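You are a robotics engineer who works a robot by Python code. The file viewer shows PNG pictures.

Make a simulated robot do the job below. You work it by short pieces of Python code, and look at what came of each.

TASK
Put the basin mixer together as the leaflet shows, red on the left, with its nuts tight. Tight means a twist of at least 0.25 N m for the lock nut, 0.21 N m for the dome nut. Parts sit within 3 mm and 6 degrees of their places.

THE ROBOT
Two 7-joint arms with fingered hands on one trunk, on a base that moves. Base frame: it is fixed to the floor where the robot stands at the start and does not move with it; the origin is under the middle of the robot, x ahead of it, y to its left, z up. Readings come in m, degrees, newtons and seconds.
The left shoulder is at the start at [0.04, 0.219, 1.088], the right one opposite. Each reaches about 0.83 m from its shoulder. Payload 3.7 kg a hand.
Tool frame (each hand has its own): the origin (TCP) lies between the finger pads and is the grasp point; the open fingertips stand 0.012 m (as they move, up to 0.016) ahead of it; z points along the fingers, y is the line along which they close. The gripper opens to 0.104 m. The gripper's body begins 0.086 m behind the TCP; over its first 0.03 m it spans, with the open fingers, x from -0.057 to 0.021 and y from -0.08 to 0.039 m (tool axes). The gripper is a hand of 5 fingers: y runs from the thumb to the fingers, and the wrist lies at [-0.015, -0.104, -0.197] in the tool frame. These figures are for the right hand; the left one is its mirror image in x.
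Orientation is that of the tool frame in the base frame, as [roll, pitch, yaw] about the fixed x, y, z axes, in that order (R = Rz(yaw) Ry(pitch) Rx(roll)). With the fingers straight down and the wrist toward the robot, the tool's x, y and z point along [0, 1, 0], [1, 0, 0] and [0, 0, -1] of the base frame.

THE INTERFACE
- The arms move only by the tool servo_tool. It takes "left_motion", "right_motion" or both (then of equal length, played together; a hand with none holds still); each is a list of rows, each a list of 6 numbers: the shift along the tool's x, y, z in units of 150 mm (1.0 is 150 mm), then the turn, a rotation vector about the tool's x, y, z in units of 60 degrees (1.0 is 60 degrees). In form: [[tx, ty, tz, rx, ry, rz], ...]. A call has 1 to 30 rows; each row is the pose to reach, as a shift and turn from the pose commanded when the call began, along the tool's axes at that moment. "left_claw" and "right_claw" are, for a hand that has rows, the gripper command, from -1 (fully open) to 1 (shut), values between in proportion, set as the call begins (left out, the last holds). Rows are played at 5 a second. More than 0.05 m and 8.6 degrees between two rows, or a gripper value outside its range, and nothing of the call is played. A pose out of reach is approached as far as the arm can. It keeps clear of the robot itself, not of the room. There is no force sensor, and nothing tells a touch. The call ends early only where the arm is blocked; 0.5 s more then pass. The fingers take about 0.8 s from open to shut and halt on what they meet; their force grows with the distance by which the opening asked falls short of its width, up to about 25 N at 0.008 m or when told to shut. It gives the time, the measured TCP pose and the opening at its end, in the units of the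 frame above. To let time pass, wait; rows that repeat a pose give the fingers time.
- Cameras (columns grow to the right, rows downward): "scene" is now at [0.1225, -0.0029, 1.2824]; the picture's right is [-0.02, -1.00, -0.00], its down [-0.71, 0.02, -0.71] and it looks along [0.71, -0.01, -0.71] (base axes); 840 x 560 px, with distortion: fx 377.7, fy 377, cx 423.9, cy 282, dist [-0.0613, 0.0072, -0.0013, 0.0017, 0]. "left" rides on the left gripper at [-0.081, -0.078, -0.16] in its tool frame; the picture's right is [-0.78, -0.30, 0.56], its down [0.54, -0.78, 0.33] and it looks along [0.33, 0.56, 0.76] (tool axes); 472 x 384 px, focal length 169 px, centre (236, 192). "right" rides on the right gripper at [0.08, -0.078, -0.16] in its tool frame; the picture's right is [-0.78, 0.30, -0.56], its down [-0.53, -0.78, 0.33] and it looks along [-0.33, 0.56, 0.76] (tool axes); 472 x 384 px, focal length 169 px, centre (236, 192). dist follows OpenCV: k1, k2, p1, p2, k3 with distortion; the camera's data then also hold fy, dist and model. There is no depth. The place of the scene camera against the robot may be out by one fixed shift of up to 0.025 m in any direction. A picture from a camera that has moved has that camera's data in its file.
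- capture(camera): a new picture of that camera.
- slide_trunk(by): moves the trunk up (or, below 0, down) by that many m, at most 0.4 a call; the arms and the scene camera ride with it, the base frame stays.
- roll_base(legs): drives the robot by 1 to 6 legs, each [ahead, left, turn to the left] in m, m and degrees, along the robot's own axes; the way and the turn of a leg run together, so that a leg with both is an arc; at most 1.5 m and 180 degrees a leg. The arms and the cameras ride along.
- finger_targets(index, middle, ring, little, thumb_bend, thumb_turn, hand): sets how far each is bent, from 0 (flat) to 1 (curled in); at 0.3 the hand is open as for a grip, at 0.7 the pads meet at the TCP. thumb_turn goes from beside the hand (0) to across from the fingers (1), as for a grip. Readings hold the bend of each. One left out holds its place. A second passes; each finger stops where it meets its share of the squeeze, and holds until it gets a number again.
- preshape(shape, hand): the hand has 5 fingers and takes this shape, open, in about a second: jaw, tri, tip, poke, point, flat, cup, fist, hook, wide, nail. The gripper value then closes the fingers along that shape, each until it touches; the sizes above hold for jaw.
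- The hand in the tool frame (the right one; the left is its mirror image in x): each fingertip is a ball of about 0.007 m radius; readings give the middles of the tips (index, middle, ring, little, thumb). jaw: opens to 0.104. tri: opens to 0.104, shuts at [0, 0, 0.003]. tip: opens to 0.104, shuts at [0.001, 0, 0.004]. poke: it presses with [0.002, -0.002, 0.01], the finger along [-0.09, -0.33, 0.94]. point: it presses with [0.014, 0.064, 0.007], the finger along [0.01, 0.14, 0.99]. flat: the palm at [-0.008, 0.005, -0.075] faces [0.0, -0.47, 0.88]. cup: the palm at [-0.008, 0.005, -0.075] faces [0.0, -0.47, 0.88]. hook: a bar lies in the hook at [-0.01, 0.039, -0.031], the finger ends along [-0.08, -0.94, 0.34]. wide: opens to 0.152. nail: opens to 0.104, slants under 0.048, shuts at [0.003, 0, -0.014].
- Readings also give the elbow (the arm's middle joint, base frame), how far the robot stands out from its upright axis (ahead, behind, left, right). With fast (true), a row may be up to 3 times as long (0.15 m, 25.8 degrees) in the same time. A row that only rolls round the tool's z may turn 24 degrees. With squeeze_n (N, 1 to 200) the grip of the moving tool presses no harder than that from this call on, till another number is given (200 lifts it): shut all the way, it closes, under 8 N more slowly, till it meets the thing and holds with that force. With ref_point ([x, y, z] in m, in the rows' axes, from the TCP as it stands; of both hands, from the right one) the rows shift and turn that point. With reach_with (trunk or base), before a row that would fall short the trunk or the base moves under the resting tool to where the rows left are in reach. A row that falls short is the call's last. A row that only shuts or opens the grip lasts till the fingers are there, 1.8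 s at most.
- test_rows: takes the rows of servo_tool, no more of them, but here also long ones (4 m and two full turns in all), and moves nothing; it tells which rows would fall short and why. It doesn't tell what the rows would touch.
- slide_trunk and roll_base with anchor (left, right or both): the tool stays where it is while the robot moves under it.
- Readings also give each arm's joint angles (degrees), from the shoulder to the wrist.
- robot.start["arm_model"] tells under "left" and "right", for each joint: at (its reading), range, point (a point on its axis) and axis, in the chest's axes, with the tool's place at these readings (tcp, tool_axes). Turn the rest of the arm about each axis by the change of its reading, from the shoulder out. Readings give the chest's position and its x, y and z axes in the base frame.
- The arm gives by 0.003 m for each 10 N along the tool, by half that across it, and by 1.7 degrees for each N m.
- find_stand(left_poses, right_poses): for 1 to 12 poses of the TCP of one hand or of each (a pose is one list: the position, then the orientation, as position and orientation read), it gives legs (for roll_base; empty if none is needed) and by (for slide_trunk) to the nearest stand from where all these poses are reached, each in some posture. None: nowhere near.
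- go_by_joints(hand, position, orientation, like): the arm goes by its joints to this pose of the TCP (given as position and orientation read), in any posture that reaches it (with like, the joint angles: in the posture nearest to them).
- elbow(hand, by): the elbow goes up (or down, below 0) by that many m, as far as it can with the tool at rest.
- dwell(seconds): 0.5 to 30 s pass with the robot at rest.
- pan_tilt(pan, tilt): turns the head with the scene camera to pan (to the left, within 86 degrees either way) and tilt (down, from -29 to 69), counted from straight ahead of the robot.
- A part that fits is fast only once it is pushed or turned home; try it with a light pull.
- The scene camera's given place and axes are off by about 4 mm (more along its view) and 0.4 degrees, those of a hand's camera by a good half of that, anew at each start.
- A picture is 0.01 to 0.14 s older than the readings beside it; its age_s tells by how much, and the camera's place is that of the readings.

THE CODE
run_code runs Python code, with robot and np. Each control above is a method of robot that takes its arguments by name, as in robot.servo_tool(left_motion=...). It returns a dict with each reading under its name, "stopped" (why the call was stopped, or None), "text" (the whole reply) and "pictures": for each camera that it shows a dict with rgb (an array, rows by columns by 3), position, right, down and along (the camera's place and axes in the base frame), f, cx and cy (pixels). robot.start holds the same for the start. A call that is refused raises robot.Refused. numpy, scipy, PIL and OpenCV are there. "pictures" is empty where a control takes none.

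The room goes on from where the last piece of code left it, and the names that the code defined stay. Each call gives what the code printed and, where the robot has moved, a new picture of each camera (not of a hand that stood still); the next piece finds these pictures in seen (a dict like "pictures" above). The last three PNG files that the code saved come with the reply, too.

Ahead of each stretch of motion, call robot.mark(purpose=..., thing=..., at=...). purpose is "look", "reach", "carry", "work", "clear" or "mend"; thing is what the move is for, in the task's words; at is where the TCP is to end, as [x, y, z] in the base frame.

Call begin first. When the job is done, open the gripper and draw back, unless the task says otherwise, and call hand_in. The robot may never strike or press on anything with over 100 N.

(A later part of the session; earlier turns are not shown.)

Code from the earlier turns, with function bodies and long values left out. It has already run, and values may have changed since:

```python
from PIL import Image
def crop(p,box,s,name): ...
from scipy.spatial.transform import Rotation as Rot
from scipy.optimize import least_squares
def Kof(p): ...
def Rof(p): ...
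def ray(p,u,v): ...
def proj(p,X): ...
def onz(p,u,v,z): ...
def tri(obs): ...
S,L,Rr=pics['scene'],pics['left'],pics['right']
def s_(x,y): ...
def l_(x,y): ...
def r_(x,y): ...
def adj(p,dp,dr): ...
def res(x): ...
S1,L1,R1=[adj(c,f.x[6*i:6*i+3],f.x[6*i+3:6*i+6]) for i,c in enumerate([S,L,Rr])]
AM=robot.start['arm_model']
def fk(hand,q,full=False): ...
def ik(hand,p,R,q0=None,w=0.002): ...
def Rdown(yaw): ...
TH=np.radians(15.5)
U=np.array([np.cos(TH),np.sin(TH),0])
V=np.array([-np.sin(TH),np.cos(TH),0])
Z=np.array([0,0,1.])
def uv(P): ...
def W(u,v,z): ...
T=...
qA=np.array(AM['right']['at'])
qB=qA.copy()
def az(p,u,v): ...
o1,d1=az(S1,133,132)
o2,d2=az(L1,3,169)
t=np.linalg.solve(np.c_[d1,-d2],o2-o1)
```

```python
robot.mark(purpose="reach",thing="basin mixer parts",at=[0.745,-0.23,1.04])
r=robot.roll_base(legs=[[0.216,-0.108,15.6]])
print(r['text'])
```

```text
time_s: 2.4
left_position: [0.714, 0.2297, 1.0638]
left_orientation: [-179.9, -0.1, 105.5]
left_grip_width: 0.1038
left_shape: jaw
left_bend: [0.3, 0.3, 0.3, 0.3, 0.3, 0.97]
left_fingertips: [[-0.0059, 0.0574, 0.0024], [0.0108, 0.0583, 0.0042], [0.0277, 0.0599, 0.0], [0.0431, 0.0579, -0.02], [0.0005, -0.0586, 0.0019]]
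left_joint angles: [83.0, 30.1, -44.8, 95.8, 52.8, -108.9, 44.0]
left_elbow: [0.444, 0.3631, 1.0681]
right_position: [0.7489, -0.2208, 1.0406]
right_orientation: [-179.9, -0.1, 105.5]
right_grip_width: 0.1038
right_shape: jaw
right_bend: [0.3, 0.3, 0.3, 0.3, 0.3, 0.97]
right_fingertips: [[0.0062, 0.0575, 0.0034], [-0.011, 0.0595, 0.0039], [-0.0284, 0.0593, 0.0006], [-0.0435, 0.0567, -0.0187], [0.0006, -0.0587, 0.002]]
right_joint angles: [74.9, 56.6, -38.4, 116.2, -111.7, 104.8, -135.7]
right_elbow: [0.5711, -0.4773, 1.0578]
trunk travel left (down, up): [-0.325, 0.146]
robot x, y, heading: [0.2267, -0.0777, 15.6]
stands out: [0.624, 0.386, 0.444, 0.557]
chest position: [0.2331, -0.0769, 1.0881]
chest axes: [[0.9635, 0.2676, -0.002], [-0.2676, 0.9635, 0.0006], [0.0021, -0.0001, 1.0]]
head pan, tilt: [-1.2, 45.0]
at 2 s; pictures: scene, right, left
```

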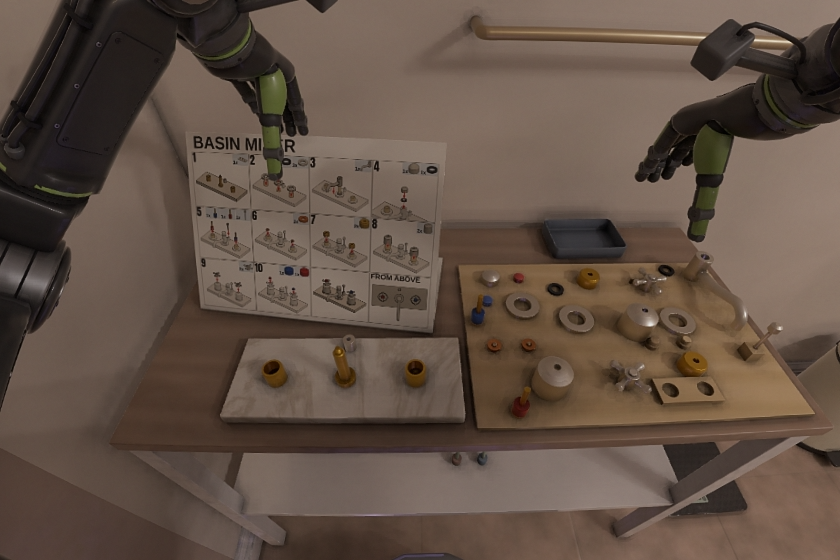

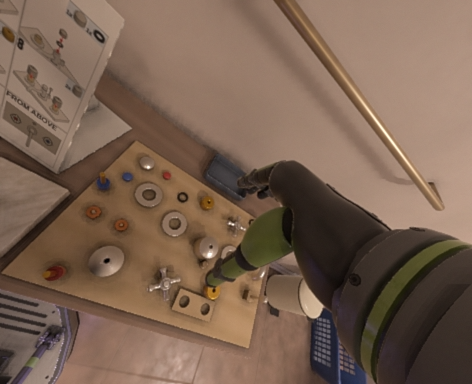

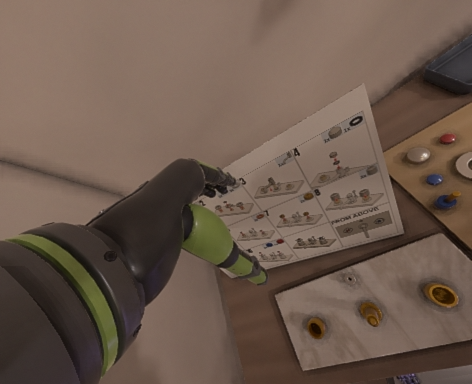

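```python
P1=dict(seen)
def avg(cam,n=6):
    ps=[robot.capture(camera=cam)['pictures'][cam] for _ in range(n)]
    q=dict(ps[-1]); q['f32']=np.mean([p['rgb'].astype(np.float32) for p in ps],0); q['rgb']=q['f32'].round().astype(np.uint8)
    q['sd']=np.std([p['rgb'].astype(np.float32) for p in ps],0).mean()
    return q
S2=avg('scene',4); print(S2['sd'])
def crop(p,box,s,name,gain=1.35):
    a=p['rgb'] if isinstance(p,dict) else p
    a=np.clip(a.astype(np.float32)*gain,0,255).astype(np.uint8)
    im=Image.fromarray(a).crop(box)
    im=im.resize((int(im.width*s),int(im.height*s)),Image.LANCZOS)
    if name: im.save(name)
    return im
crop(S2,(180,125,455,340),6,'a.png')
crop(S2,(450,240,640,435),7,'b.png')
crop(S2,(600,240,820,435),7,'c.png')
```

```text
0.60297966
at 2 s; pictures: a.png, b.png, c.png
```

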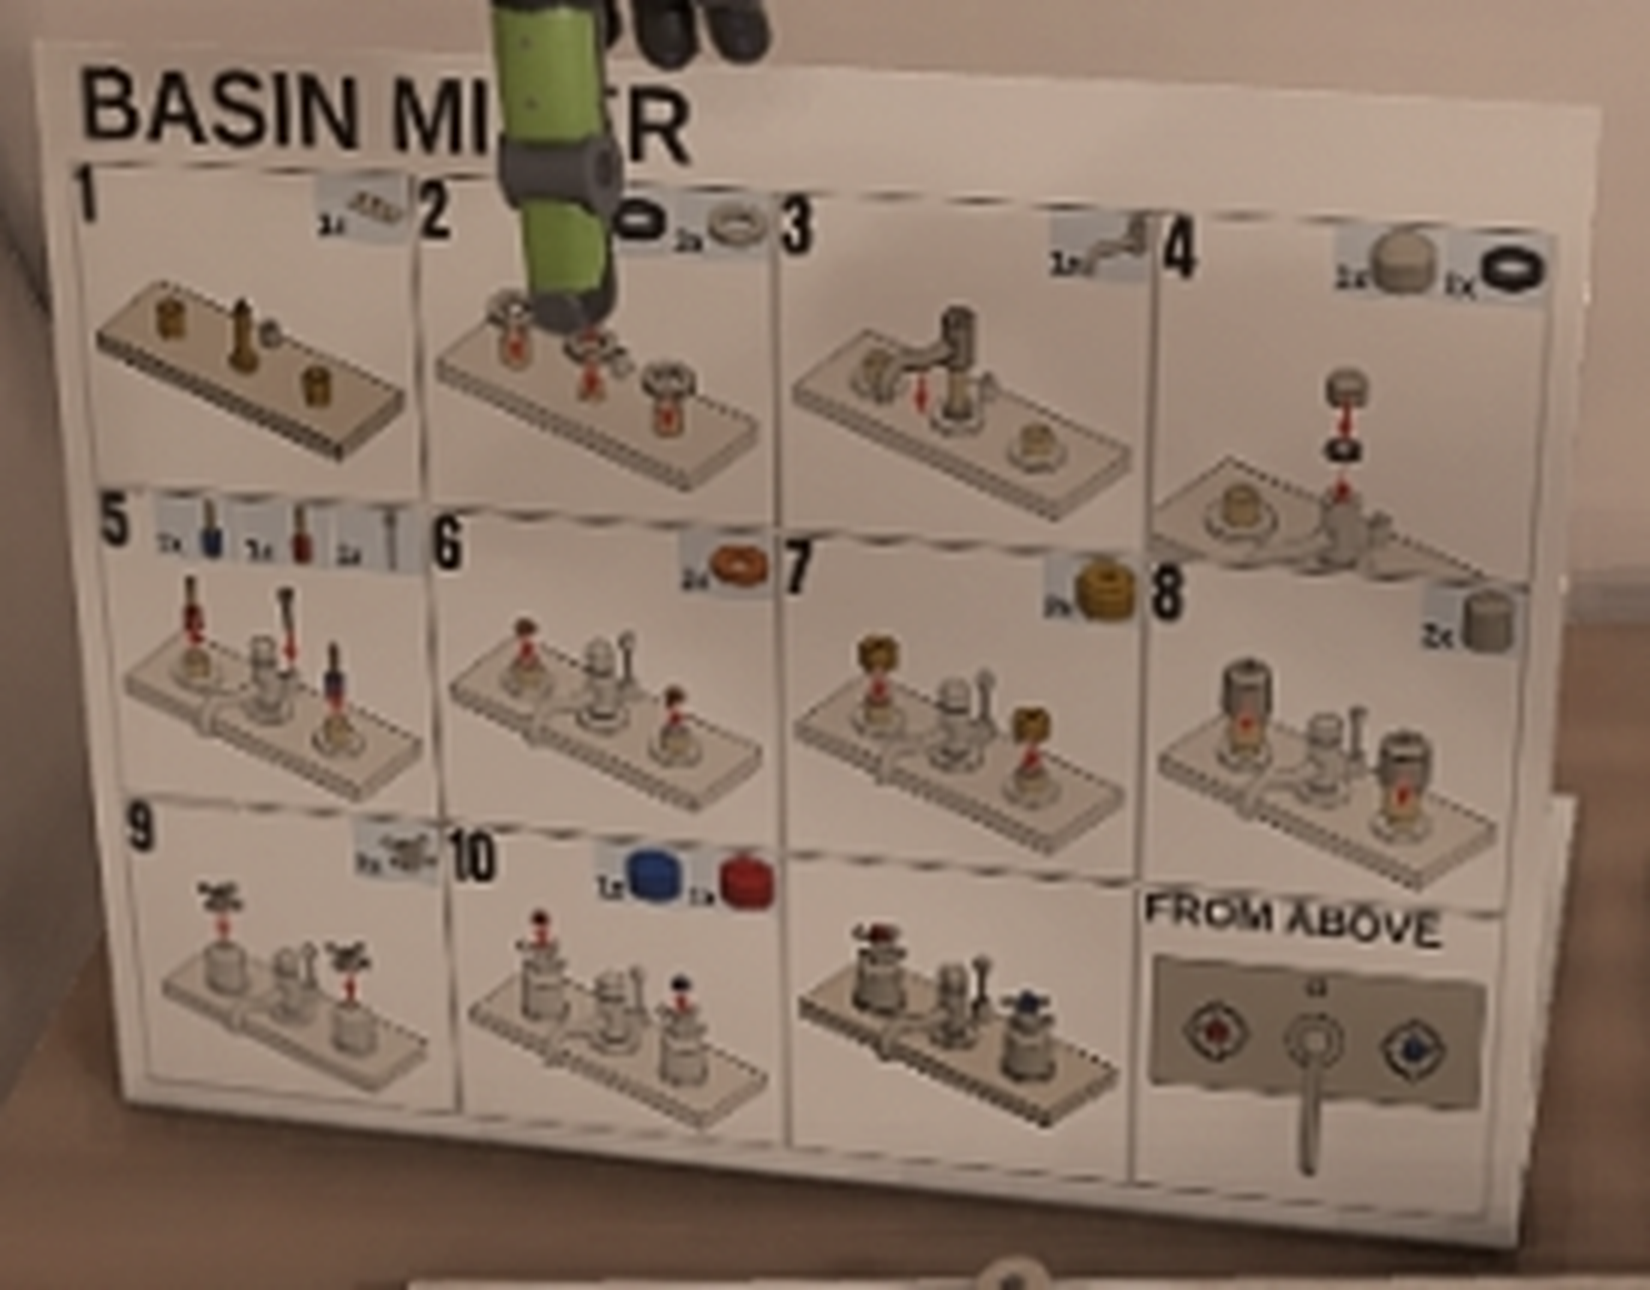

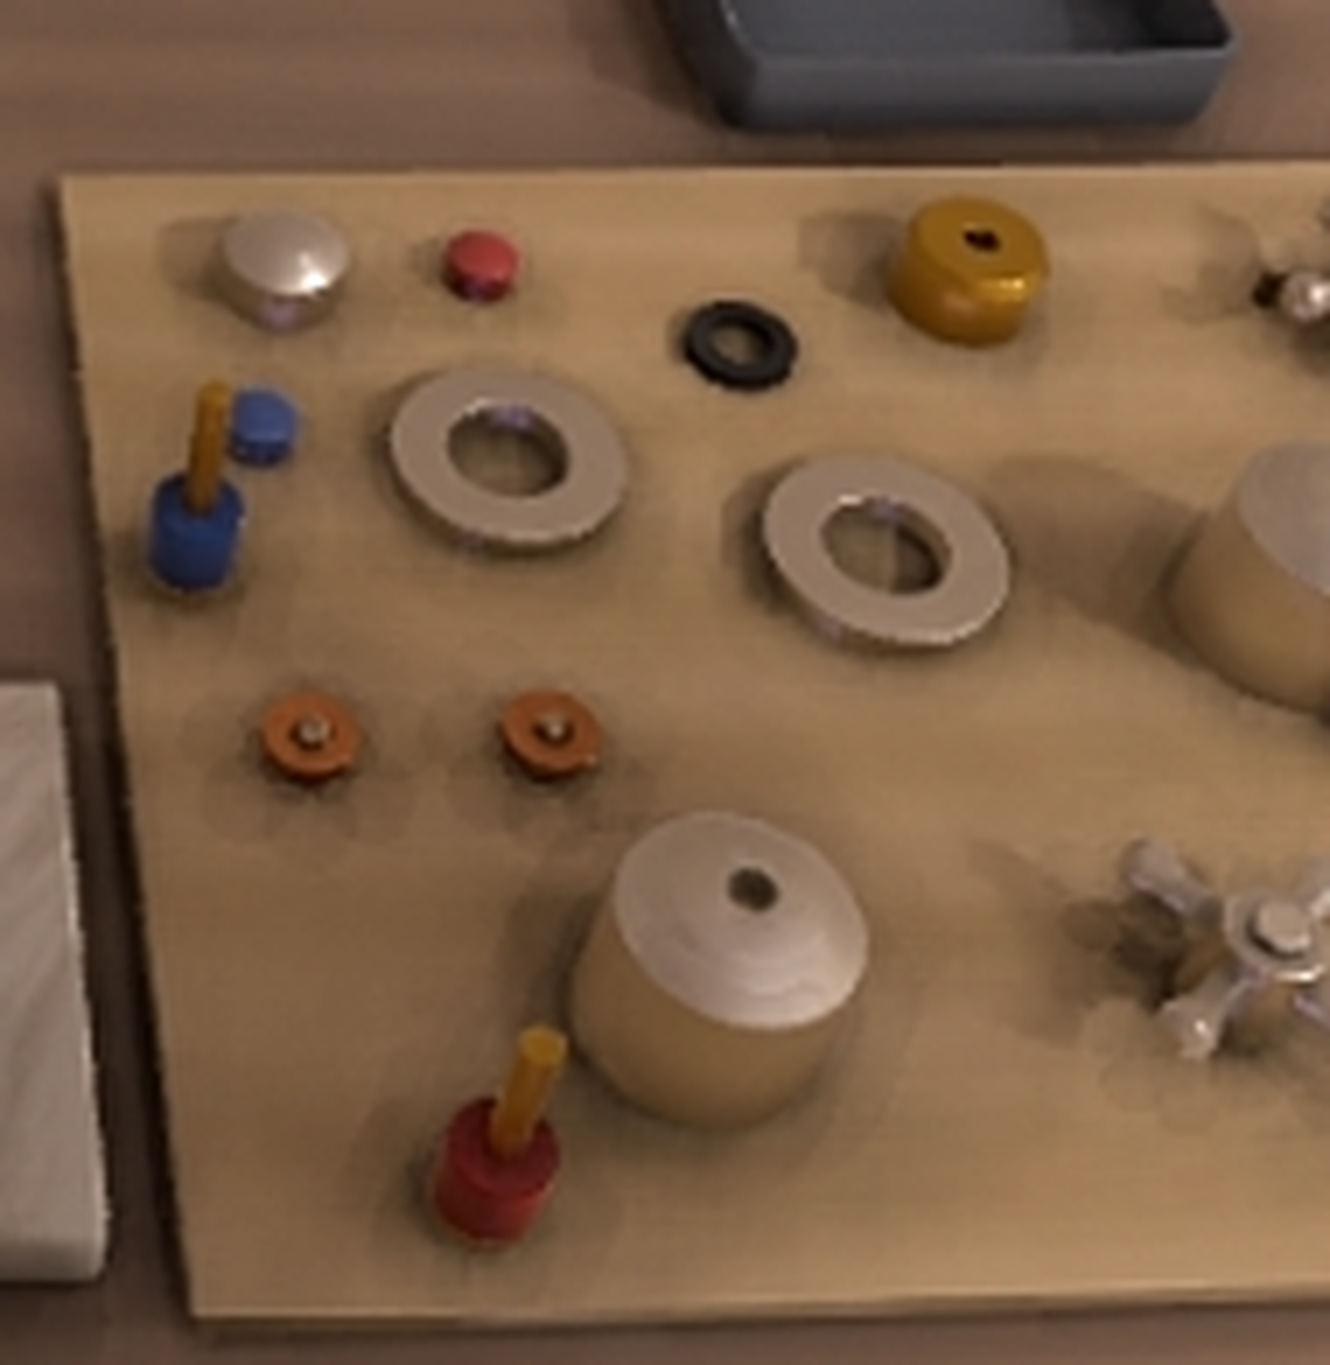

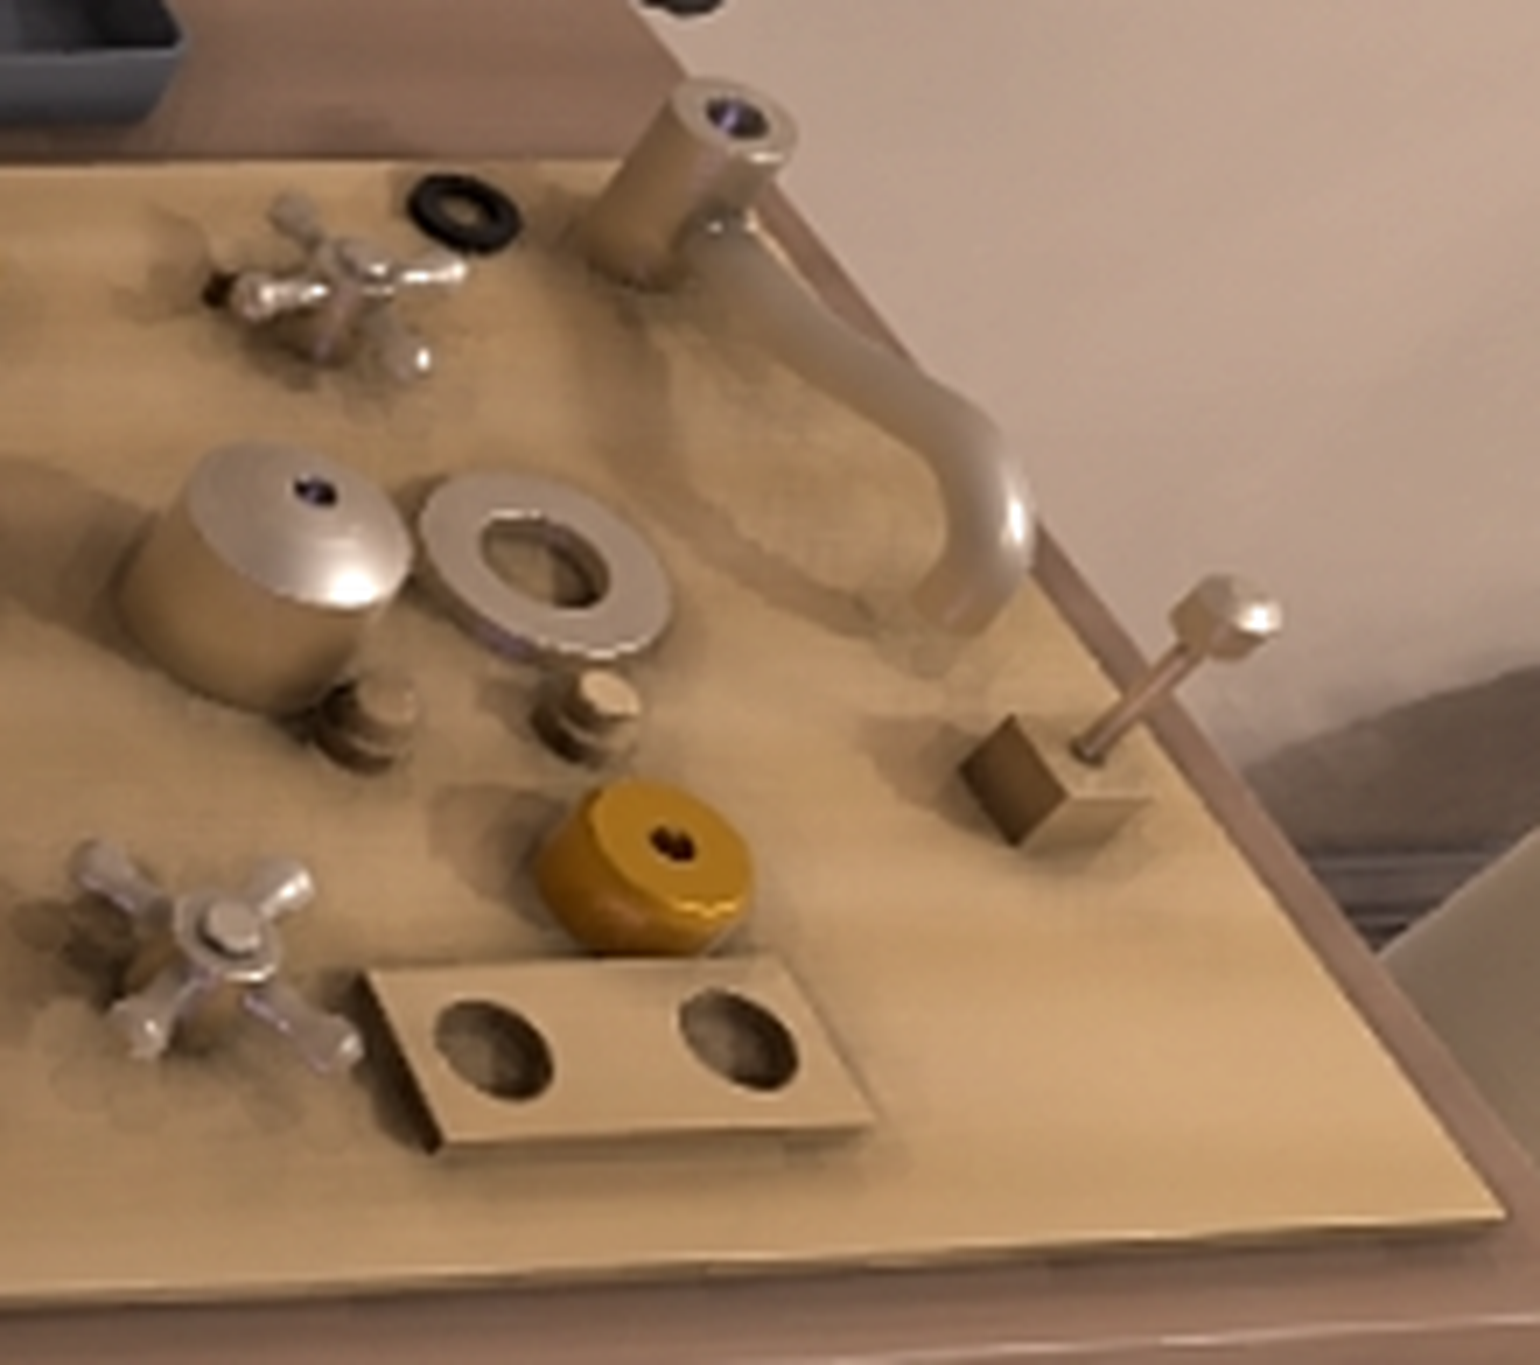

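```python
R2=avg('right',4); L2=avg('left',4)
crop(R2,(0,130,280,360),6,'a.png')
crop(L2,(265,110,472,384),6,'b.png')
crop(S2,(210,320,480,435),6,'c.png')
```

```text
at 2 s; pictures: a.png, b.png, c.png
```

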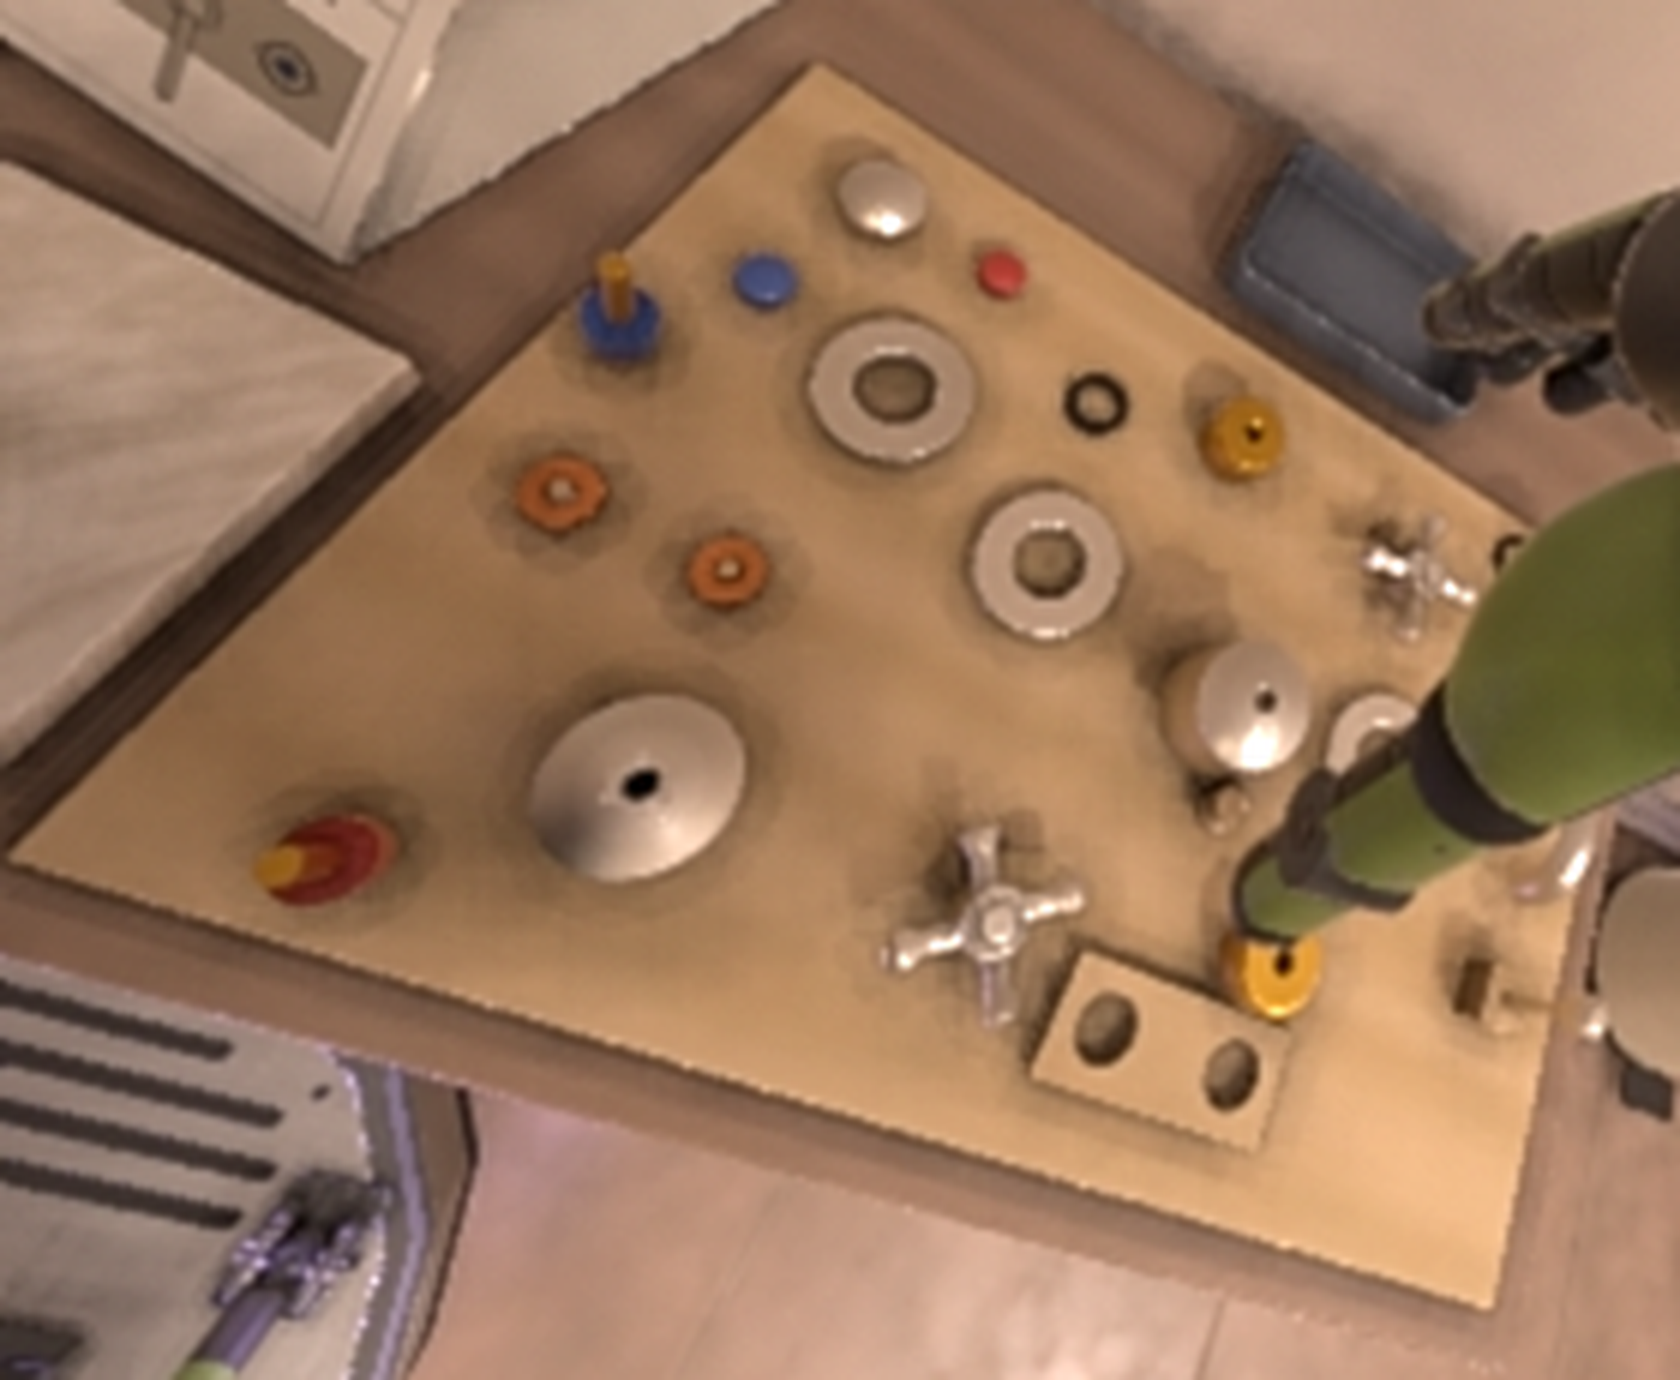

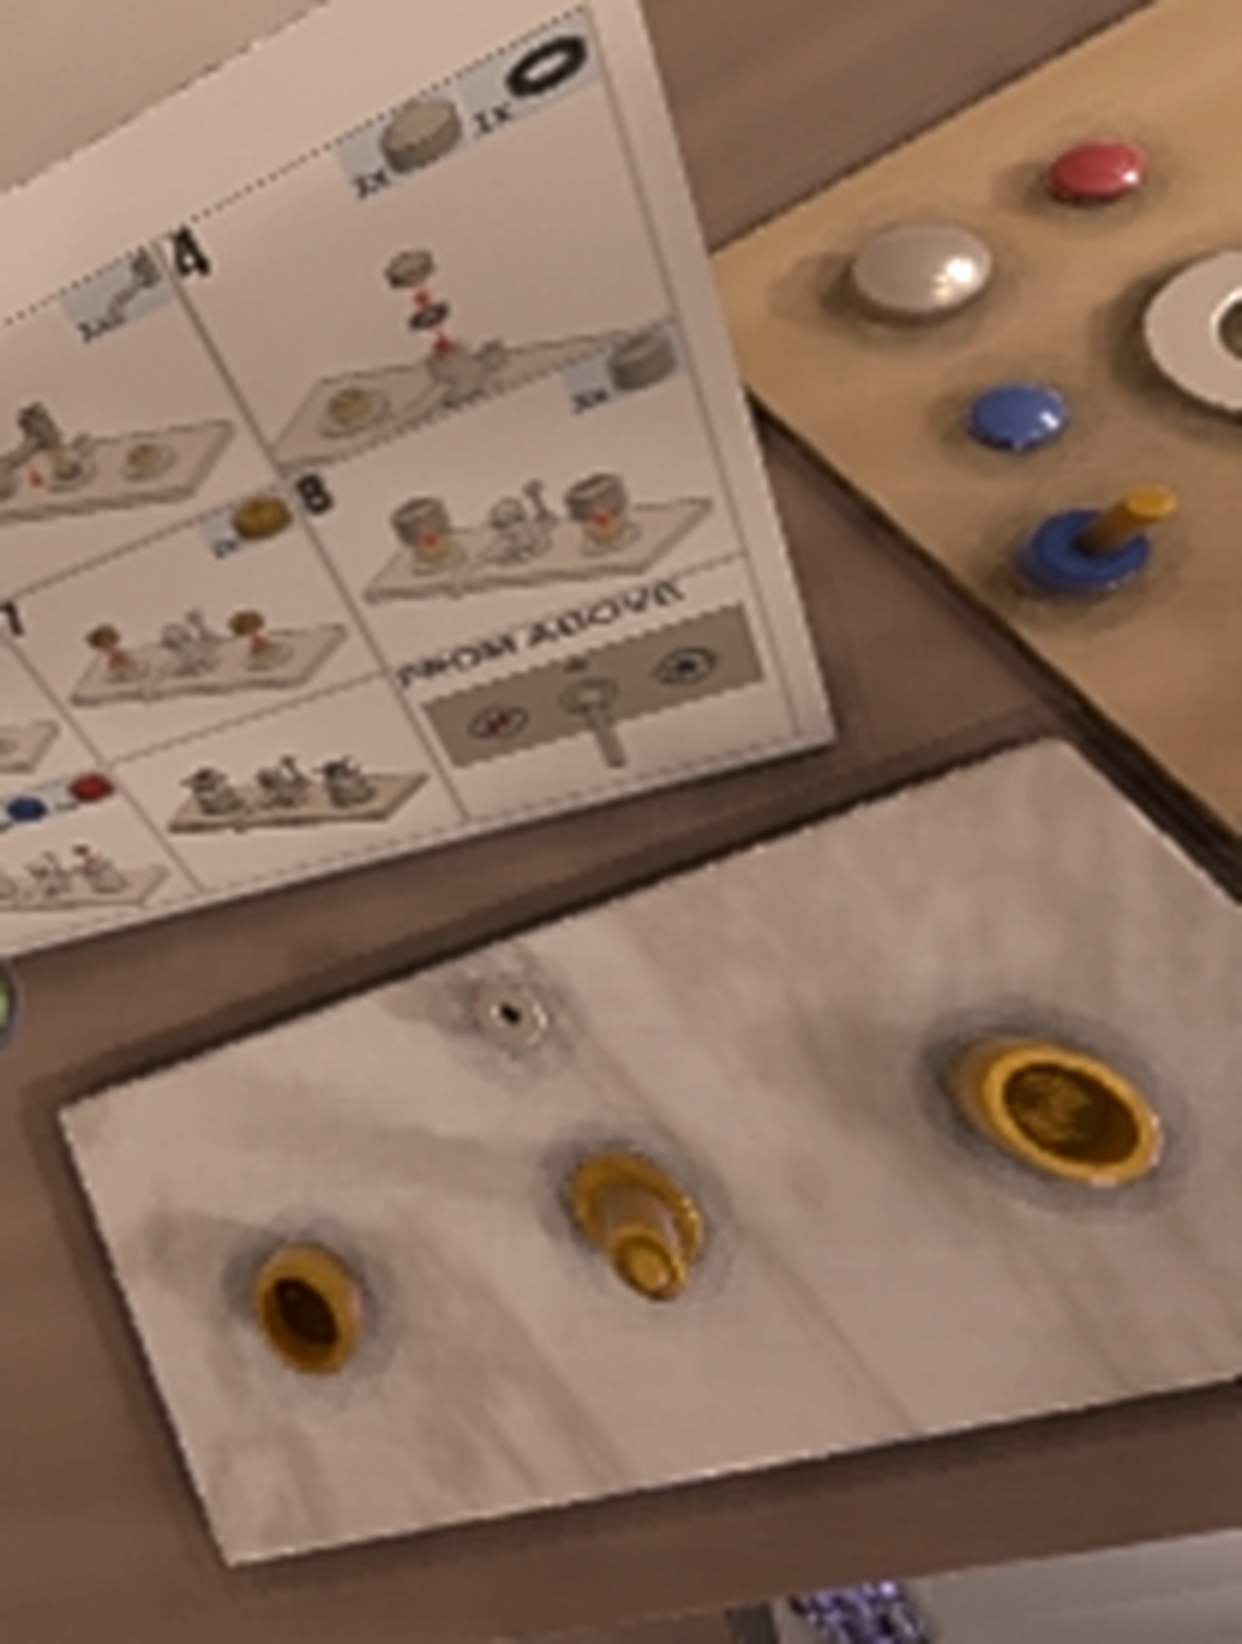

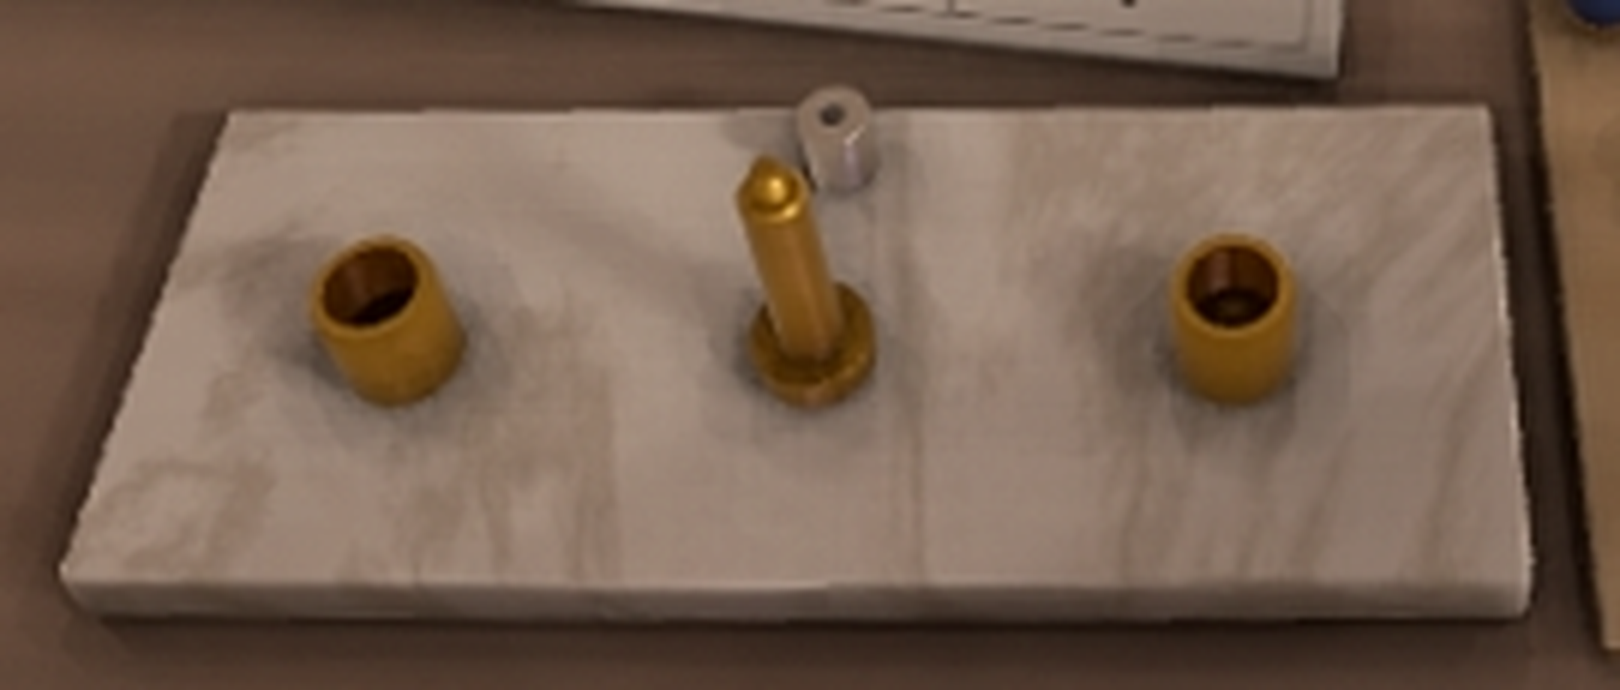

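```python
for p,c,st in [(S,'scene',0),(L,'left',0),(Rr,'right',0),(S2,'scene',1),(L2,'left',1),(R2,'right',1)]: p['cam']=c;p['stand']=st
def mk(p,x0,y0,s): return lambda x,y:(p,x0+x/s,y0+y/s)
s_=mk(S,400,140,5); l_=mk(L,290,0,7); r_=mk(Rr,0,0,5); la=mk(L,140,60,5)
sb=mk(S2,450,240,7); sc=mk(S2,600,240,7); ss=mk(S2,210,320,6); r2=mk(R2,0,130,6); l2=mk(L2,265,110,6); s0=mk(S,0,250,3)
OBS={'boardNL':[s_(268,793),l_(762,1342),r_(532,806),sb(193,1315),r2(5,860)],
'boardFL':[s_(36,308),l_(3,920),r_(750,382),sb(61,177),r2(817,63)],
'boardNR':[s_(1378,548),sc(1508,1215),r2(1493,1311)],
'oring1':[s_(431,325),l_(428,648),r_(989,598),sb(740,345),r2(1096,403)],
'oring2':[s_(815,207),l_(791,126),r_(1262,702),sc(465,213)],
'bell1':[s_(502,523),l_(886,860),r_(845,746),sb(752,888),r2(640,784)],
'bell2':[s_(764,312),l_(982,308),r_(1149,737),sc(315,491),r2(1265,700)],
'redcap':[s_(283,309),l_(249,748),r_(909,516),sb(481,265),r2(1001,274),l2(1097,172)],
'bluecap':[r_(775,517),sb(263,426),r2(765,281),l2(1018,416)],
'dome':[s_(177,325),l_(158,845),r_(823,467),sb(284,268),r2(882,199),l2(921,271)],
'nut1':[s_(548,249),l_(514,458),r_(1091,607),sb(981,239),r2(1254,433)],
'nut2':[s_(967,447),r_(1189,888),sc(673,844),r2(1284,963)],
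'redtip':[s_(420,592),l_(906,1046),r_(705,757),sb(542,1046),r2(278,868)],
'bluetip':[s_(168,350),l_(267,922),r_(722,465),sb(215,394),r2(613,267),l2(1149,503)],
'wash1':[s_(254,532),l_(459,1030),r_(717,630),sb(311,735),r2(561,492)],
'wash2':[s_(379,507),l_(587,909),r_(823,678),sb(551,732),r2(728,570)],
'fl1':[s_(322,389),l_(381,811),r_(872,580),sb(508,451),r2(894,388)],
'fl2':[s_(530,399),l_(649,648),r_(992,684),sb(886,547),r2(1049,563)],
'fl3':[s_(884,348),l_(1116,215),r_(1213,803),sc(545,562)],
'h1':[s_(765,514),l_(1228,570),sc(233,925),r2(997,922)],
'h2':[s_(768,232),l_(800,195),sc(360,255),r2(1424,575)],
'spout':[s_(936,121),r_(1343,708),sc(737,118)],
'rodknob':[s_(1197,284),sc(1227,616),r2(1596,1026)],
'rodhole':[s_(1156,378),sc(1087,752),r2(1512,1000)],
'stubL':[la(658,963),ss(370,285),l2(302,1315),s0(847,110)],
'stubR':[la(980,666),r_(348,531),ss(1232,283),l2(1073,1111),s0(1193,43)],
'postshoulder':[la(788,808),ss(774,193),l2(648,1265),s0(1015,27)],
'guide':[la(736,748),r_(92,308),ss(831,115),l2(510,1014)],
'slabFL':[la(519,938),ss(231,113),l2(59,1110),s0(747,86)],
'slabFR':[l_(303,1133),r_(608,557),ss(1486,105),l2(1063,737)],
'slabNL':[la(664,1160),ss(59,573),l2(231,1566),s0(738,246)],
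}
CAL={'scene':np.zeros(6),'left':np.zeros(6),'right':np.zeros(6),'st0':np.zeros(6)}
def cal(p,C=None):
    C=C or CAL; c=C[p['cam']]; M=Rof(p); pos=np.array(p['position'])+M@c[:3]; M=M@Rot.from_rotvec(c[3:]).as_matrix()
    if p.get('stand',1)==0:
        d=Rot.from_rotvec(C['st0'][3:]).as_matrix(); pos=d@pos+C['st0'][:3]; M=d@M
    q=dict(p); q['position']=pos; q['right'],q['down'],q['along']=M.T; return q
def BA(OBS,sig=0.3):
    names=list(OBS); X0=np.array([tri(OBS[k])[0] for k in names]); ks=list(CAL)
    pri=np.r_[[.015]*3,[.006]*3,[.002]*3,[.004]*3,[.002]*3,[.004]*3,[.003]*3,[.003]*3]
    def res(x):
        C={k:x[6*i:6*i+6] for i,k in enumerate(ks)}; cache={}; r=[]
        for k,P in zip(names,x[24:].reshape(-1,3)):
            for p,u,v in OBS[k]:
                if id(p) not in cache: cache[id(p)]=cal(p,C)
                r+=list((proj(cache[id(p)],P)[0]-[u,v])/sig)
        return np.r_[r,x[:24]/pri]
    f=least_squares(res,np.r_[np.concatenate([CAL[k] for k in ks]),X0.ravel()],loss='soft_l1',x_scale=0.001)
    for i,k in enumerate(ks): CAL[k]=f.x[6*i:6*i+6]
    cov=np.linalg.inv(f.jac.T@f.jac); sd=np.sqrt(np.diag(cov))
    print('rms px',np.sqrt(np.mean(f.fun[:-24]**2))*sig)
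    for i,k in enumerate(ks): print(k,(CAL[k]*1000).round(1),(sd[6*i:6*i+6]*1000).round(1))
    return dict(zip(names,f.x[24:].reshape(-1,3)))
PT=BA(OBS)
for k,P in PT.items(): print('%12s'%k,uv(P),np.array([np.linalg.norm(proj(cal(p),P)[0]-[u,v]) for p,u,v in OBS[k]]).round(1))
```

```text
rms px 0.4090189502624496
scene [-15.4  21.7   1.7   1.   10.9  -0.8] [2.1 2.5 2.8 3.  3.2 2.9]
left [-0.3  0.7 -1.3 -3.9 -0.6 -2. ] [1.8 1.7 2.  3.4 3.  2.9]
right [ 0.3 -0.3  1.3 -1.   0.4  2.4] [1.8 1.8 1.9 3.  3.1 3. ]
st0 [-1.   2.5 -0.3 -4.  -0.3 -6.6] [2.2 1.6 1.3 1.4 1.6 1. ]
     boardNL [ 0.5265 -0.2066  0.766 ] [1.8 0.3 0.8 0.8 0.9]
     boardFL [ 0.8536 -0.2092  0.766 ] [0.3 0.3 0.5 0.4 1. ]
     boardNR [ 0.5238 -0.7113  0.7627] [0.1 0.1 0.1]
      oring1 [ 0.7837 -0.3823  0.7678] [0.1 0.2 0.1 0.5 0.5]
      oring2 [ 0.8317 -0.623   0.766 ] [0.2 0.2 0.2 0.1]
       bell1 [ 0.5887 -0.3199  0.8156] [1.4 0.1 0.3 0.2 0.4]
       bell2 [ 0.6888 -0.4918  0.8154] [0.2 0.2 0.2 0.1 0.4]
      redcap [ 0.814  -0.3187  0.7689] [0.2 0.3 0.4 0.6 0.5 0.6]
     bluecap [ 0.7567 -0.2499  0.7687] [0.3 1.3 0.4 0.2]
        dome [ 0.8107 -0.2642  0.7727] [0.2 0.3 0.1 0.7 1.  0.3]
        nut1 [ 0.8028 -0.4489  0.787 ] [0.3 0.1 0.3 0.1 0.3]
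        nut2 [ 0.6097 -0.5519  0.7866] [0.3 0.4 0.4 0.1]
      redtip [ 0.5477 -0.2659  0.8292] [1.3 0.2 1.1 0.4 0.8]
     bluetip [ 0.7124 -0.2262  0.829 ] [0.6 0.9 0.5 0.5 0.1 0.4]
       wash1 [ 0.6563 -0.247   0.7753] [0.8 0.1 0.1 0.4 0.1]
       wash2 [ 0.6559 -0.3021  0.7753] [0.8 0.2 0.2 0.2 0.2]
         fl1 [ 0.7424 -0.3104  0.774 ] [0.3 0.  0.  0.4 0.2]
         fl2 [ 0.7096 -0.3971  0.7736] [0.4 0.2 0.3 0.3 0.2]
         fl3 [ 0.6997 -0.5748  0.7734] [0.2 0.1 0.1 0.3]
          h1 [ 0.5884 -0.4379  0.795 ] [1.  0.4 0.2 0.1]
          h2 [ 0.7835 -0.556   0.795 ] [1.9 0.1 0.9 0.9]
       spout [ 0.8083 -0.6618  0.8219] [0.1 0.2 0. ]
     rodknob [ 0.6271 -0.6625  0.8388] [0.2 0.2 2.2]
     rodhole [ 0.6303 -0.6679  0.7851] [0.5 0.3 0.1]
       stubL [0.6005 0.0804 0.8088] [0.5 0.3 0.2 0.6]
       stubR [ 0.5983 -0.1222  0.8087] [0.5 0.3 0.2 0.3 1.1]
postshoulder [ 0.5986 -0.0202  0.8473] [0.1 0.9 0.2 0.4]
       guide [ 0.6554 -0.0212  0.7989] [0.2 0.3 0.  0.4]
      slabFL [0.6744 0.1467 0.7771] [0.1 0.9 0.7 0.2]
      slabFR [ 0.6717 -0.1909  0.774 ] [0.5 0.2 1.  0. ]
      slabNL [0.5413 0.1463 0.7818] [1.1 0.9 0.1 1.5]
at 2 s; pictures: none, as the robot has not moved
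```

```python
def Rori(o): return Rot.from_euler('xyz',o,degrees=True).as_matrix()
st=r
MNT={}
for h,p in (('left',L2),('right',R2)):
    Rt=Rori(st[h+'_orientation']); MNT[h]=(Rt.T@(p['position']-np.array(st[h+'_position'])),Rt.T@Rof(p)); print(h,MNT[h])
Ruv=np.stack([U,V,Z],1)
chest=uv(st['chest position']); print(chest)
handpts=np.array([[0,0,0.012],[0.05,0.02,0],[-0.02,0.02,0],[0,-0.055,-0.05],[0.058,0.05,-0.06],[-0.024,0.05,-0.06],[0.058,-0.07,-0.12],[-0.024,-0.07,-0.12],[0.058,0.03,-0.12],[-0.024,0.03,-0.12],
  [0.06,-0.104,-0.197],[-0.03,-0.104,-0.197],[0.015,-0.15,-0.18],[0.015,-0.06,-0.22],[0.015,-0.12,-0.24],[-0.11,-0.078,-0.16],[-0.081,-0.05,-0.16],[-0.081,-0.105,-0.16],[-0.09,-0.09,-0.19]])
tg=np.array([[0.6,v,z] for v in (0.10,-0.02,-0.135) for z in (0.775,0.89)])
def score(x,show=False):
    R=Rot.from_rotvec(x[3:]).as_matrix(); p=x[:3]
    C=p+R@MNT['left'][0]; M=R@MNT['left'][1]
    c=(tg-C)@M
    if (c[:,2]<0.02).any(): return 1e3
    px=c[:,:2]/c[:,2:]*169.4+[236,192]
    pen=np.sum(np.maximum(0,12-px))+np.sum(np.maximum(0,px-[460,372]))
    pen+=np.sum(np.maximum(0,np.minimum(290-px[:,0],px[:,1]-150)))
    pen*=0.02
    H=handpts@R.T+p
    pen+=100*np.sum(np.maximum(0,H[:,1]-0.30))
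    pen+=100*np.sum(np.maximum(0,np.minimum(H[:,0]-0.48,0.79-H[:,2])))
    dL=np.hypot(H[:,0]-0.6,np.maximum(0,H[:,1]-0.08))
    pen+=100*np.sum(np.maximum(0,0.115-dL))+100*np.sum(np.maximum(0,np.minimum(0.185-dL,H[:,2]-0.89)))
    pen+=100*np.sum(np.maximum(0,0.06-H[:,1]))+100*np.sum(np.maximum(0,H[:,0]-0.68))+100*np.sum(np.maximum(0,0.33-H[:,0]))
    d=np.linalg.norm(c,axis=1); mm=d/169.4*(c[:,2]/d)**1.5*1000
    el=np.degrees(np.arcsin((C[2]-0.82)/np.linalg.norm(C-[0.6,-0.02,0.82])))
    if show: print('C',C,'wrist',p+R@[0.015,-0.104,-0.197],'tcp',p,'z',R[:,2],'y',R[:,1],'mm/px',mm.round(2),'pen',round(pen,2),px.round().tolist())
    return pen+mm.mean()+0.01*abs(el-12)
from scipy.optimize import minimize
rng=np.random.default_rng(0); sol=[]
for i in range(40):
    R0=Rot.from_rotvec(rng.normal(size=3)*0.6).as_matrix()@Rdown(-20)
    x0=np.r_[np.array([0.5,0.2,0.8])+rng.normal(size=3)*0.04,Rot.from_matrix(R0).as_rotvec()]
    f=minimize(score,x0,method='Nelder-Mead',options=dict(maxfev=1500,adaptive=True)); sol.append((f.fun,f.x))
sol.sort(key=lambda a:a[0])
for s,x in sol[:8]:
    print(round(s,2)); score(x,True)
    q,e=ik('left',x[:3]-chest,Rot.from_rotvec(x[3:]).as_matrix()); print(q.round(),round(e,2),fk('left',q,True)[2][3]+chest)
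```

```text
left (array([-0.08  , -0.078 , -0.1585]), array([[-0.7759,  0.5354,  0.3337],
       [-0.2966, -0.7764,  0.5561],
       [ 0.5568,  0.3325,  0.7612]]))
right (array([ 0.0812, -0.0799, -0.1605]), array([[-0.7745, -0.5363, -0.3354],
       [ 0.2961, -0.7759,  0.557 ],
       [-0.559 ,  0.3321,  0.7598]]))
[ 0.2041 -0.1364  1.0881]
1.32
C [0.3773 0.1805 0.9425] wrist [0.4214 0.2667 0.9002] tcp [0.3863 0.0865 0.7731] z [-0.5256 -0.5116 -0.6797] y [ 0.7229 -0.6898 -0.0398] mm/px [1.08 0.52 1.54 0.93 1.92 1.29] pen 0.0 [[89.0, 142.0], [13.0, 12.0], [160.0, 109.0], [145.0, 12.0], [201.0, 90.0], [204.0, 12.0]]
[ 52.  94. -98. 125. 141. -39. -47.] 0.0 [0.2389 0.4012 1.0872]
1.42
C [0.4065 0.1627 0.9725] wrist [0.3775 0.2629 0.9556] tcp [0.449  0.1381 0.7849] z [-0.1632 -0.5671 -0.8073] y [ 0.9811 -0.0075 -0.1931] mm/px [1.51 0.81 1.55 0.85 1.54 0.86] pen 0.05 [[232.0, 126.0], [234.0, 33.0], [300.0, 112.0], [342.0, 21.0], [358.0, 101.0], [426.0, 11.0]]
[ 32. 107. -79. 137.  78.  -9.  42.] 0.0 [0.204  0.3919 1.1548]
1.43
C [0.404  0.1592 0.9792] wrist [0.3786 0.2584 0.9532] tcp [0.4225 0.1097 0.7926] z [-0.2878 -0.6464 -0.7066] y [ 0.9495 -0.0964 -0.2985] mm/px [1.43 0.74 1.61 0.9  1.72 1.01] pen 0.0 [[201.0, 112.0], [202.0, 12.0], [269.0, 103.0], [308.0, 17.0], [321.0, 97.0], [378.0, 20.0]]
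[  60.  107. -102.  137.  103.  -22.   20.] 0.0 [0.1773 0.393  1.12  ]
1.49
C [0.3658 0.1596 0.9408] wrist [0.3759 0.2634 0.9231] tcp [0.4412 0.1175 0.7671] z [-0.1422 -0.5026 -0.8528] y [ 0.9413 -0.3352  0.0407] mm/px [1.55 0.91 1.74 1.08 1.85 1.21] pen 0.0 [[187.0, 144.0], [153.0, 56.0], [246.0, 116.0], [242.0, 30.0], [290.0, 94.0], [303.0, 12.0]]
[ 10. 104. -65. 133.  32.   7.  65.] 0.0 [0.2396 0.3957 1.1474]
1.64
C [0.3478 0.1855 0.9536] wrist [0.4057 0.2714 0.9328] tcp [0.3793 0.115  0.7757] z [-0.4349 -0.3549 -0.8276] y [ 0.6586 -0.7521 -0.0236] mm/px [1.32 0.7  1.69 1.03 1.99 1.32] pen 0.19 [[106.0, 159.0], [25.0, 70.0], [158.0, 116.0], [122.0, 33.0], [191.0, 88.0], [175.0, 12.0]]
[  66.  101. -107.  130.  126.  -40.  -44.] 0.0 [0.2003 0.3982 1.1004]
1.67
C [0.4045 0.1662 0.9782] wrist [0.4117 0.2672 0.9478] tcp [0.421  0.1046 0.795 ] z [-0.4146 -0.566  -0.7126] y [ 0.897  -0.3862 -0.2151] mm/px [1.39 0.73 1.67 0.98 1.88 1.18] pen 0.18 [[164.0, 129.0], [139.0, 32.0], [227.0, 105.0], [241.0, 19.0], [271.0, 89.0], [301.0, 12.0]]
[  65.  102. -103.  132.  121.  -32.   -8.] 0.0 [0.1989 0.398  1.1029]
1.94
C [0.3485 0.1707 1.0903] wrist [0.3893 0.267  1.0746] tcp [0.3393 0.138  0.8993] z [-0.5976 -0.2698 -0.755 ] y [ 0.7061 -0.6231 -0.3363] mm/px [1.81 1.12 2.02 1.32 2.17 1.46] pen 0.0 [[131.0, 142.0], [91.0, 92.0], [170.0, 104.0], [152.0, 46.0], [201.0, 74.0], [196.0, 12.0]]
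[ 10. 136. -48. 141. 161. -43. -49.] 0.46 [0.218  0.3161 1.3038]
2.01
C [0.3501 0.1764 0.9291] wrist [0.4006 0.269  0.9366] tcp [0.4322 0.1396 0.7573] z [-0.1749 -0.244  -0.9539] y [ 0.7299 -0.6823  0.0407] mm/px [1.53 0.88 1.74 1.08 1.88 1.23] pen 0.55 [[160.0, 160.0], [87.0, 88.0], [200.0, 111.0], [157.0, 32.0], [230.0, 74.0], [204.0, -6.0]]
[  64.  102. -106.  132.  111.  -25.  -39.] 0.0 [0.1962 0.3975 1.1042]
at 2 s; pictures: none, as the robot has not moved
```

```python
tg=np.array([[0.6,v,z] for v in (0.10,-0.02,-0.135) for z in (0.775,0.875)])
qL=np.array(st['left_joint angles']); lo,hi=np.array(AM['left']['range']).T
def scq(q,show=False):
    p,R,P=fk('left',q,True); p=p+chest; P=P+chest
    U_,_,Vt=np.linalg.svd(R); R=U_@Vt
    s=score(np.r_[p,Rot.from_matrix(R).as_rotvec()],show)
    e=P[3]
    s+=100*max(0,e[1]-0.235)+100*max(0,0.09-e[1])+100*max(0,0.10-e[0])
    s+=0.1*np.sum(np.maximum(0,lo+6-q)+np.maximum(0,q-hi+6))+0.0008*np.linalg.norm(q-qL)
    if show: print('q',q.round(),'elbow',e)
    return s
sol=[]
for i in range(30):
    q0=np.array([20,25,-10,115,40,-50,40.])+rng.normal(size=7)*[15,10,15,10,50,30,50]
    f=minimize(scq,q0,method='Nelder-Mead',options=dict(maxfev=1500,adaptive=True,initial_simplex=np.vstack([q0,q0+np.eye(7)*15]))); sol.append((f.fun,f.x))
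sol.sort(key=lambda a:a[0])
for s,x in sol[:6]:
    print(round(s,2)); scq(x,True)
```

```text
1.2
C [0.5097 0.2545 0.8721] wrist [0.4223 0.2446 0.9308] tcp [0.469  0.0915 0.7751] z [ 0.3516 -0.8925 -0.2825] y [-0.3432  0.1579 -0.9259] mm/px [0.81 0.39 1.29 0.84 1.73 1.27] pen 0.0 [[375.0, 212.0], [459.0, 366.0], [343.0, 259.0], [374.0, 354.0], [328.0, 280.0], [346.0, 350.0]]
q [ -21.   23.   27.  131.   74. -109.  134.] elbow [0.1552 0.2165 0.8134]
1.2
C [0.4868 0.2572 0.8837] wrist [0.3962 0.2337 0.9327] tcp [0.4686 0.1042 0.7659] z [ 0.4505 -0.8227 -0.3467] y [-0.2793  0.239  -0.93  ] mm/px [0.91 0.43 1.34 0.82 1.73 1.2 ] pen 0.0 [[366.0, 224.0], [460.0, 361.0], [335.0, 273.0], [375.0, 369.0], [320.0, 297.0], [343.0, 372.0]]
q [ -27.   22.   29.  136.   67. -102.  132.] elbow [0.1261 0.2102 0.8212]
1.36
C [0.4838 0.2405 0.9492] wrist [0.3825 0.2633 0.9691] tcp [0.4335 0.1149 0.8103] z [ 0.104  -0.9381 -0.3303] y [ 0.1512  0.3432 -0.927 ] mm/px [1.06 0.54 1.39 0.85 1.68 1.13] pen 0.0 [[348.0, 128.0], [460.0, 157.0], [366.0, 190.0], [446.0, 237.0], [376.0, 226.0], [440.0, 273.0]]
q [ -27.   25.   39.  138.   78. -109.  100.] elbow [0.1276 0.2263 0.8288]
1.38
C [0.4717 0.2636 0.8862] wrist [0.3978 0.2515 0.9607] tcp [0.4398 0.0847 0.8184] z [ 0.4271 -0.8732 -0.2346] y [-0.5119 -0.0196 -0.8588] mm/px [0.83 0.51 1.42 1.07 1.96 1.6 ] pen 0.0 [[405.0, 205.0], [446.0, 333.0], [349.0, 241.0], [358.0, 318.0], [325.0, 257.0], [327.0, 312.0]]
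q [ -26.   27.   33.  137.   90. -109.  153.] elbow [0.1358 0.235  0.8303]
1.38
C [0.5021 0.248  0.9723] wrist [0.3967 0.255  0.9756] tcp [0.4961 0.1649 0.7971] z [ 0.2958 -0.7866 -0.5421] y [ 0.2633  0.6126 -0.7453] mm/px [1.32 0.7  1.42 0.79 1.49 0.88] pen 0.0 [[320.0, 206.0], [403.0, 238.0], [351.0, 262.0], [435.0, 319.0], [375.0, 305.0], [456.0, 372.0]]
q [ -17.   18.   39.  138.   54. -109.   89.] elbow [0.1715 0.1922 0.7985]
1.38
C [0.5046 0.2501 0.9713] wrist [0.3994 0.2554 0.9801] tcp [0.491  0.1628 0.7987] z [ 0.2816 -0.7939 -0.5389] y [ 0.2121  0.5993 -0.7719] mm/px [1.3  0.68 1.42 0.79 1.51 0.9 ] pen 0.0 [[324.0, 204.0], [407.0, 241.0], [353.0, 261.0], [434.0, 321.0], [373.0, 303.0], [451.0, 372.0]]
q [ -21.   24.   37.  138.   58. -106.   97.] elbow [0.1578 0.2247 0.8167]
at 2 s; pictures: none, as the robot has not moved
```

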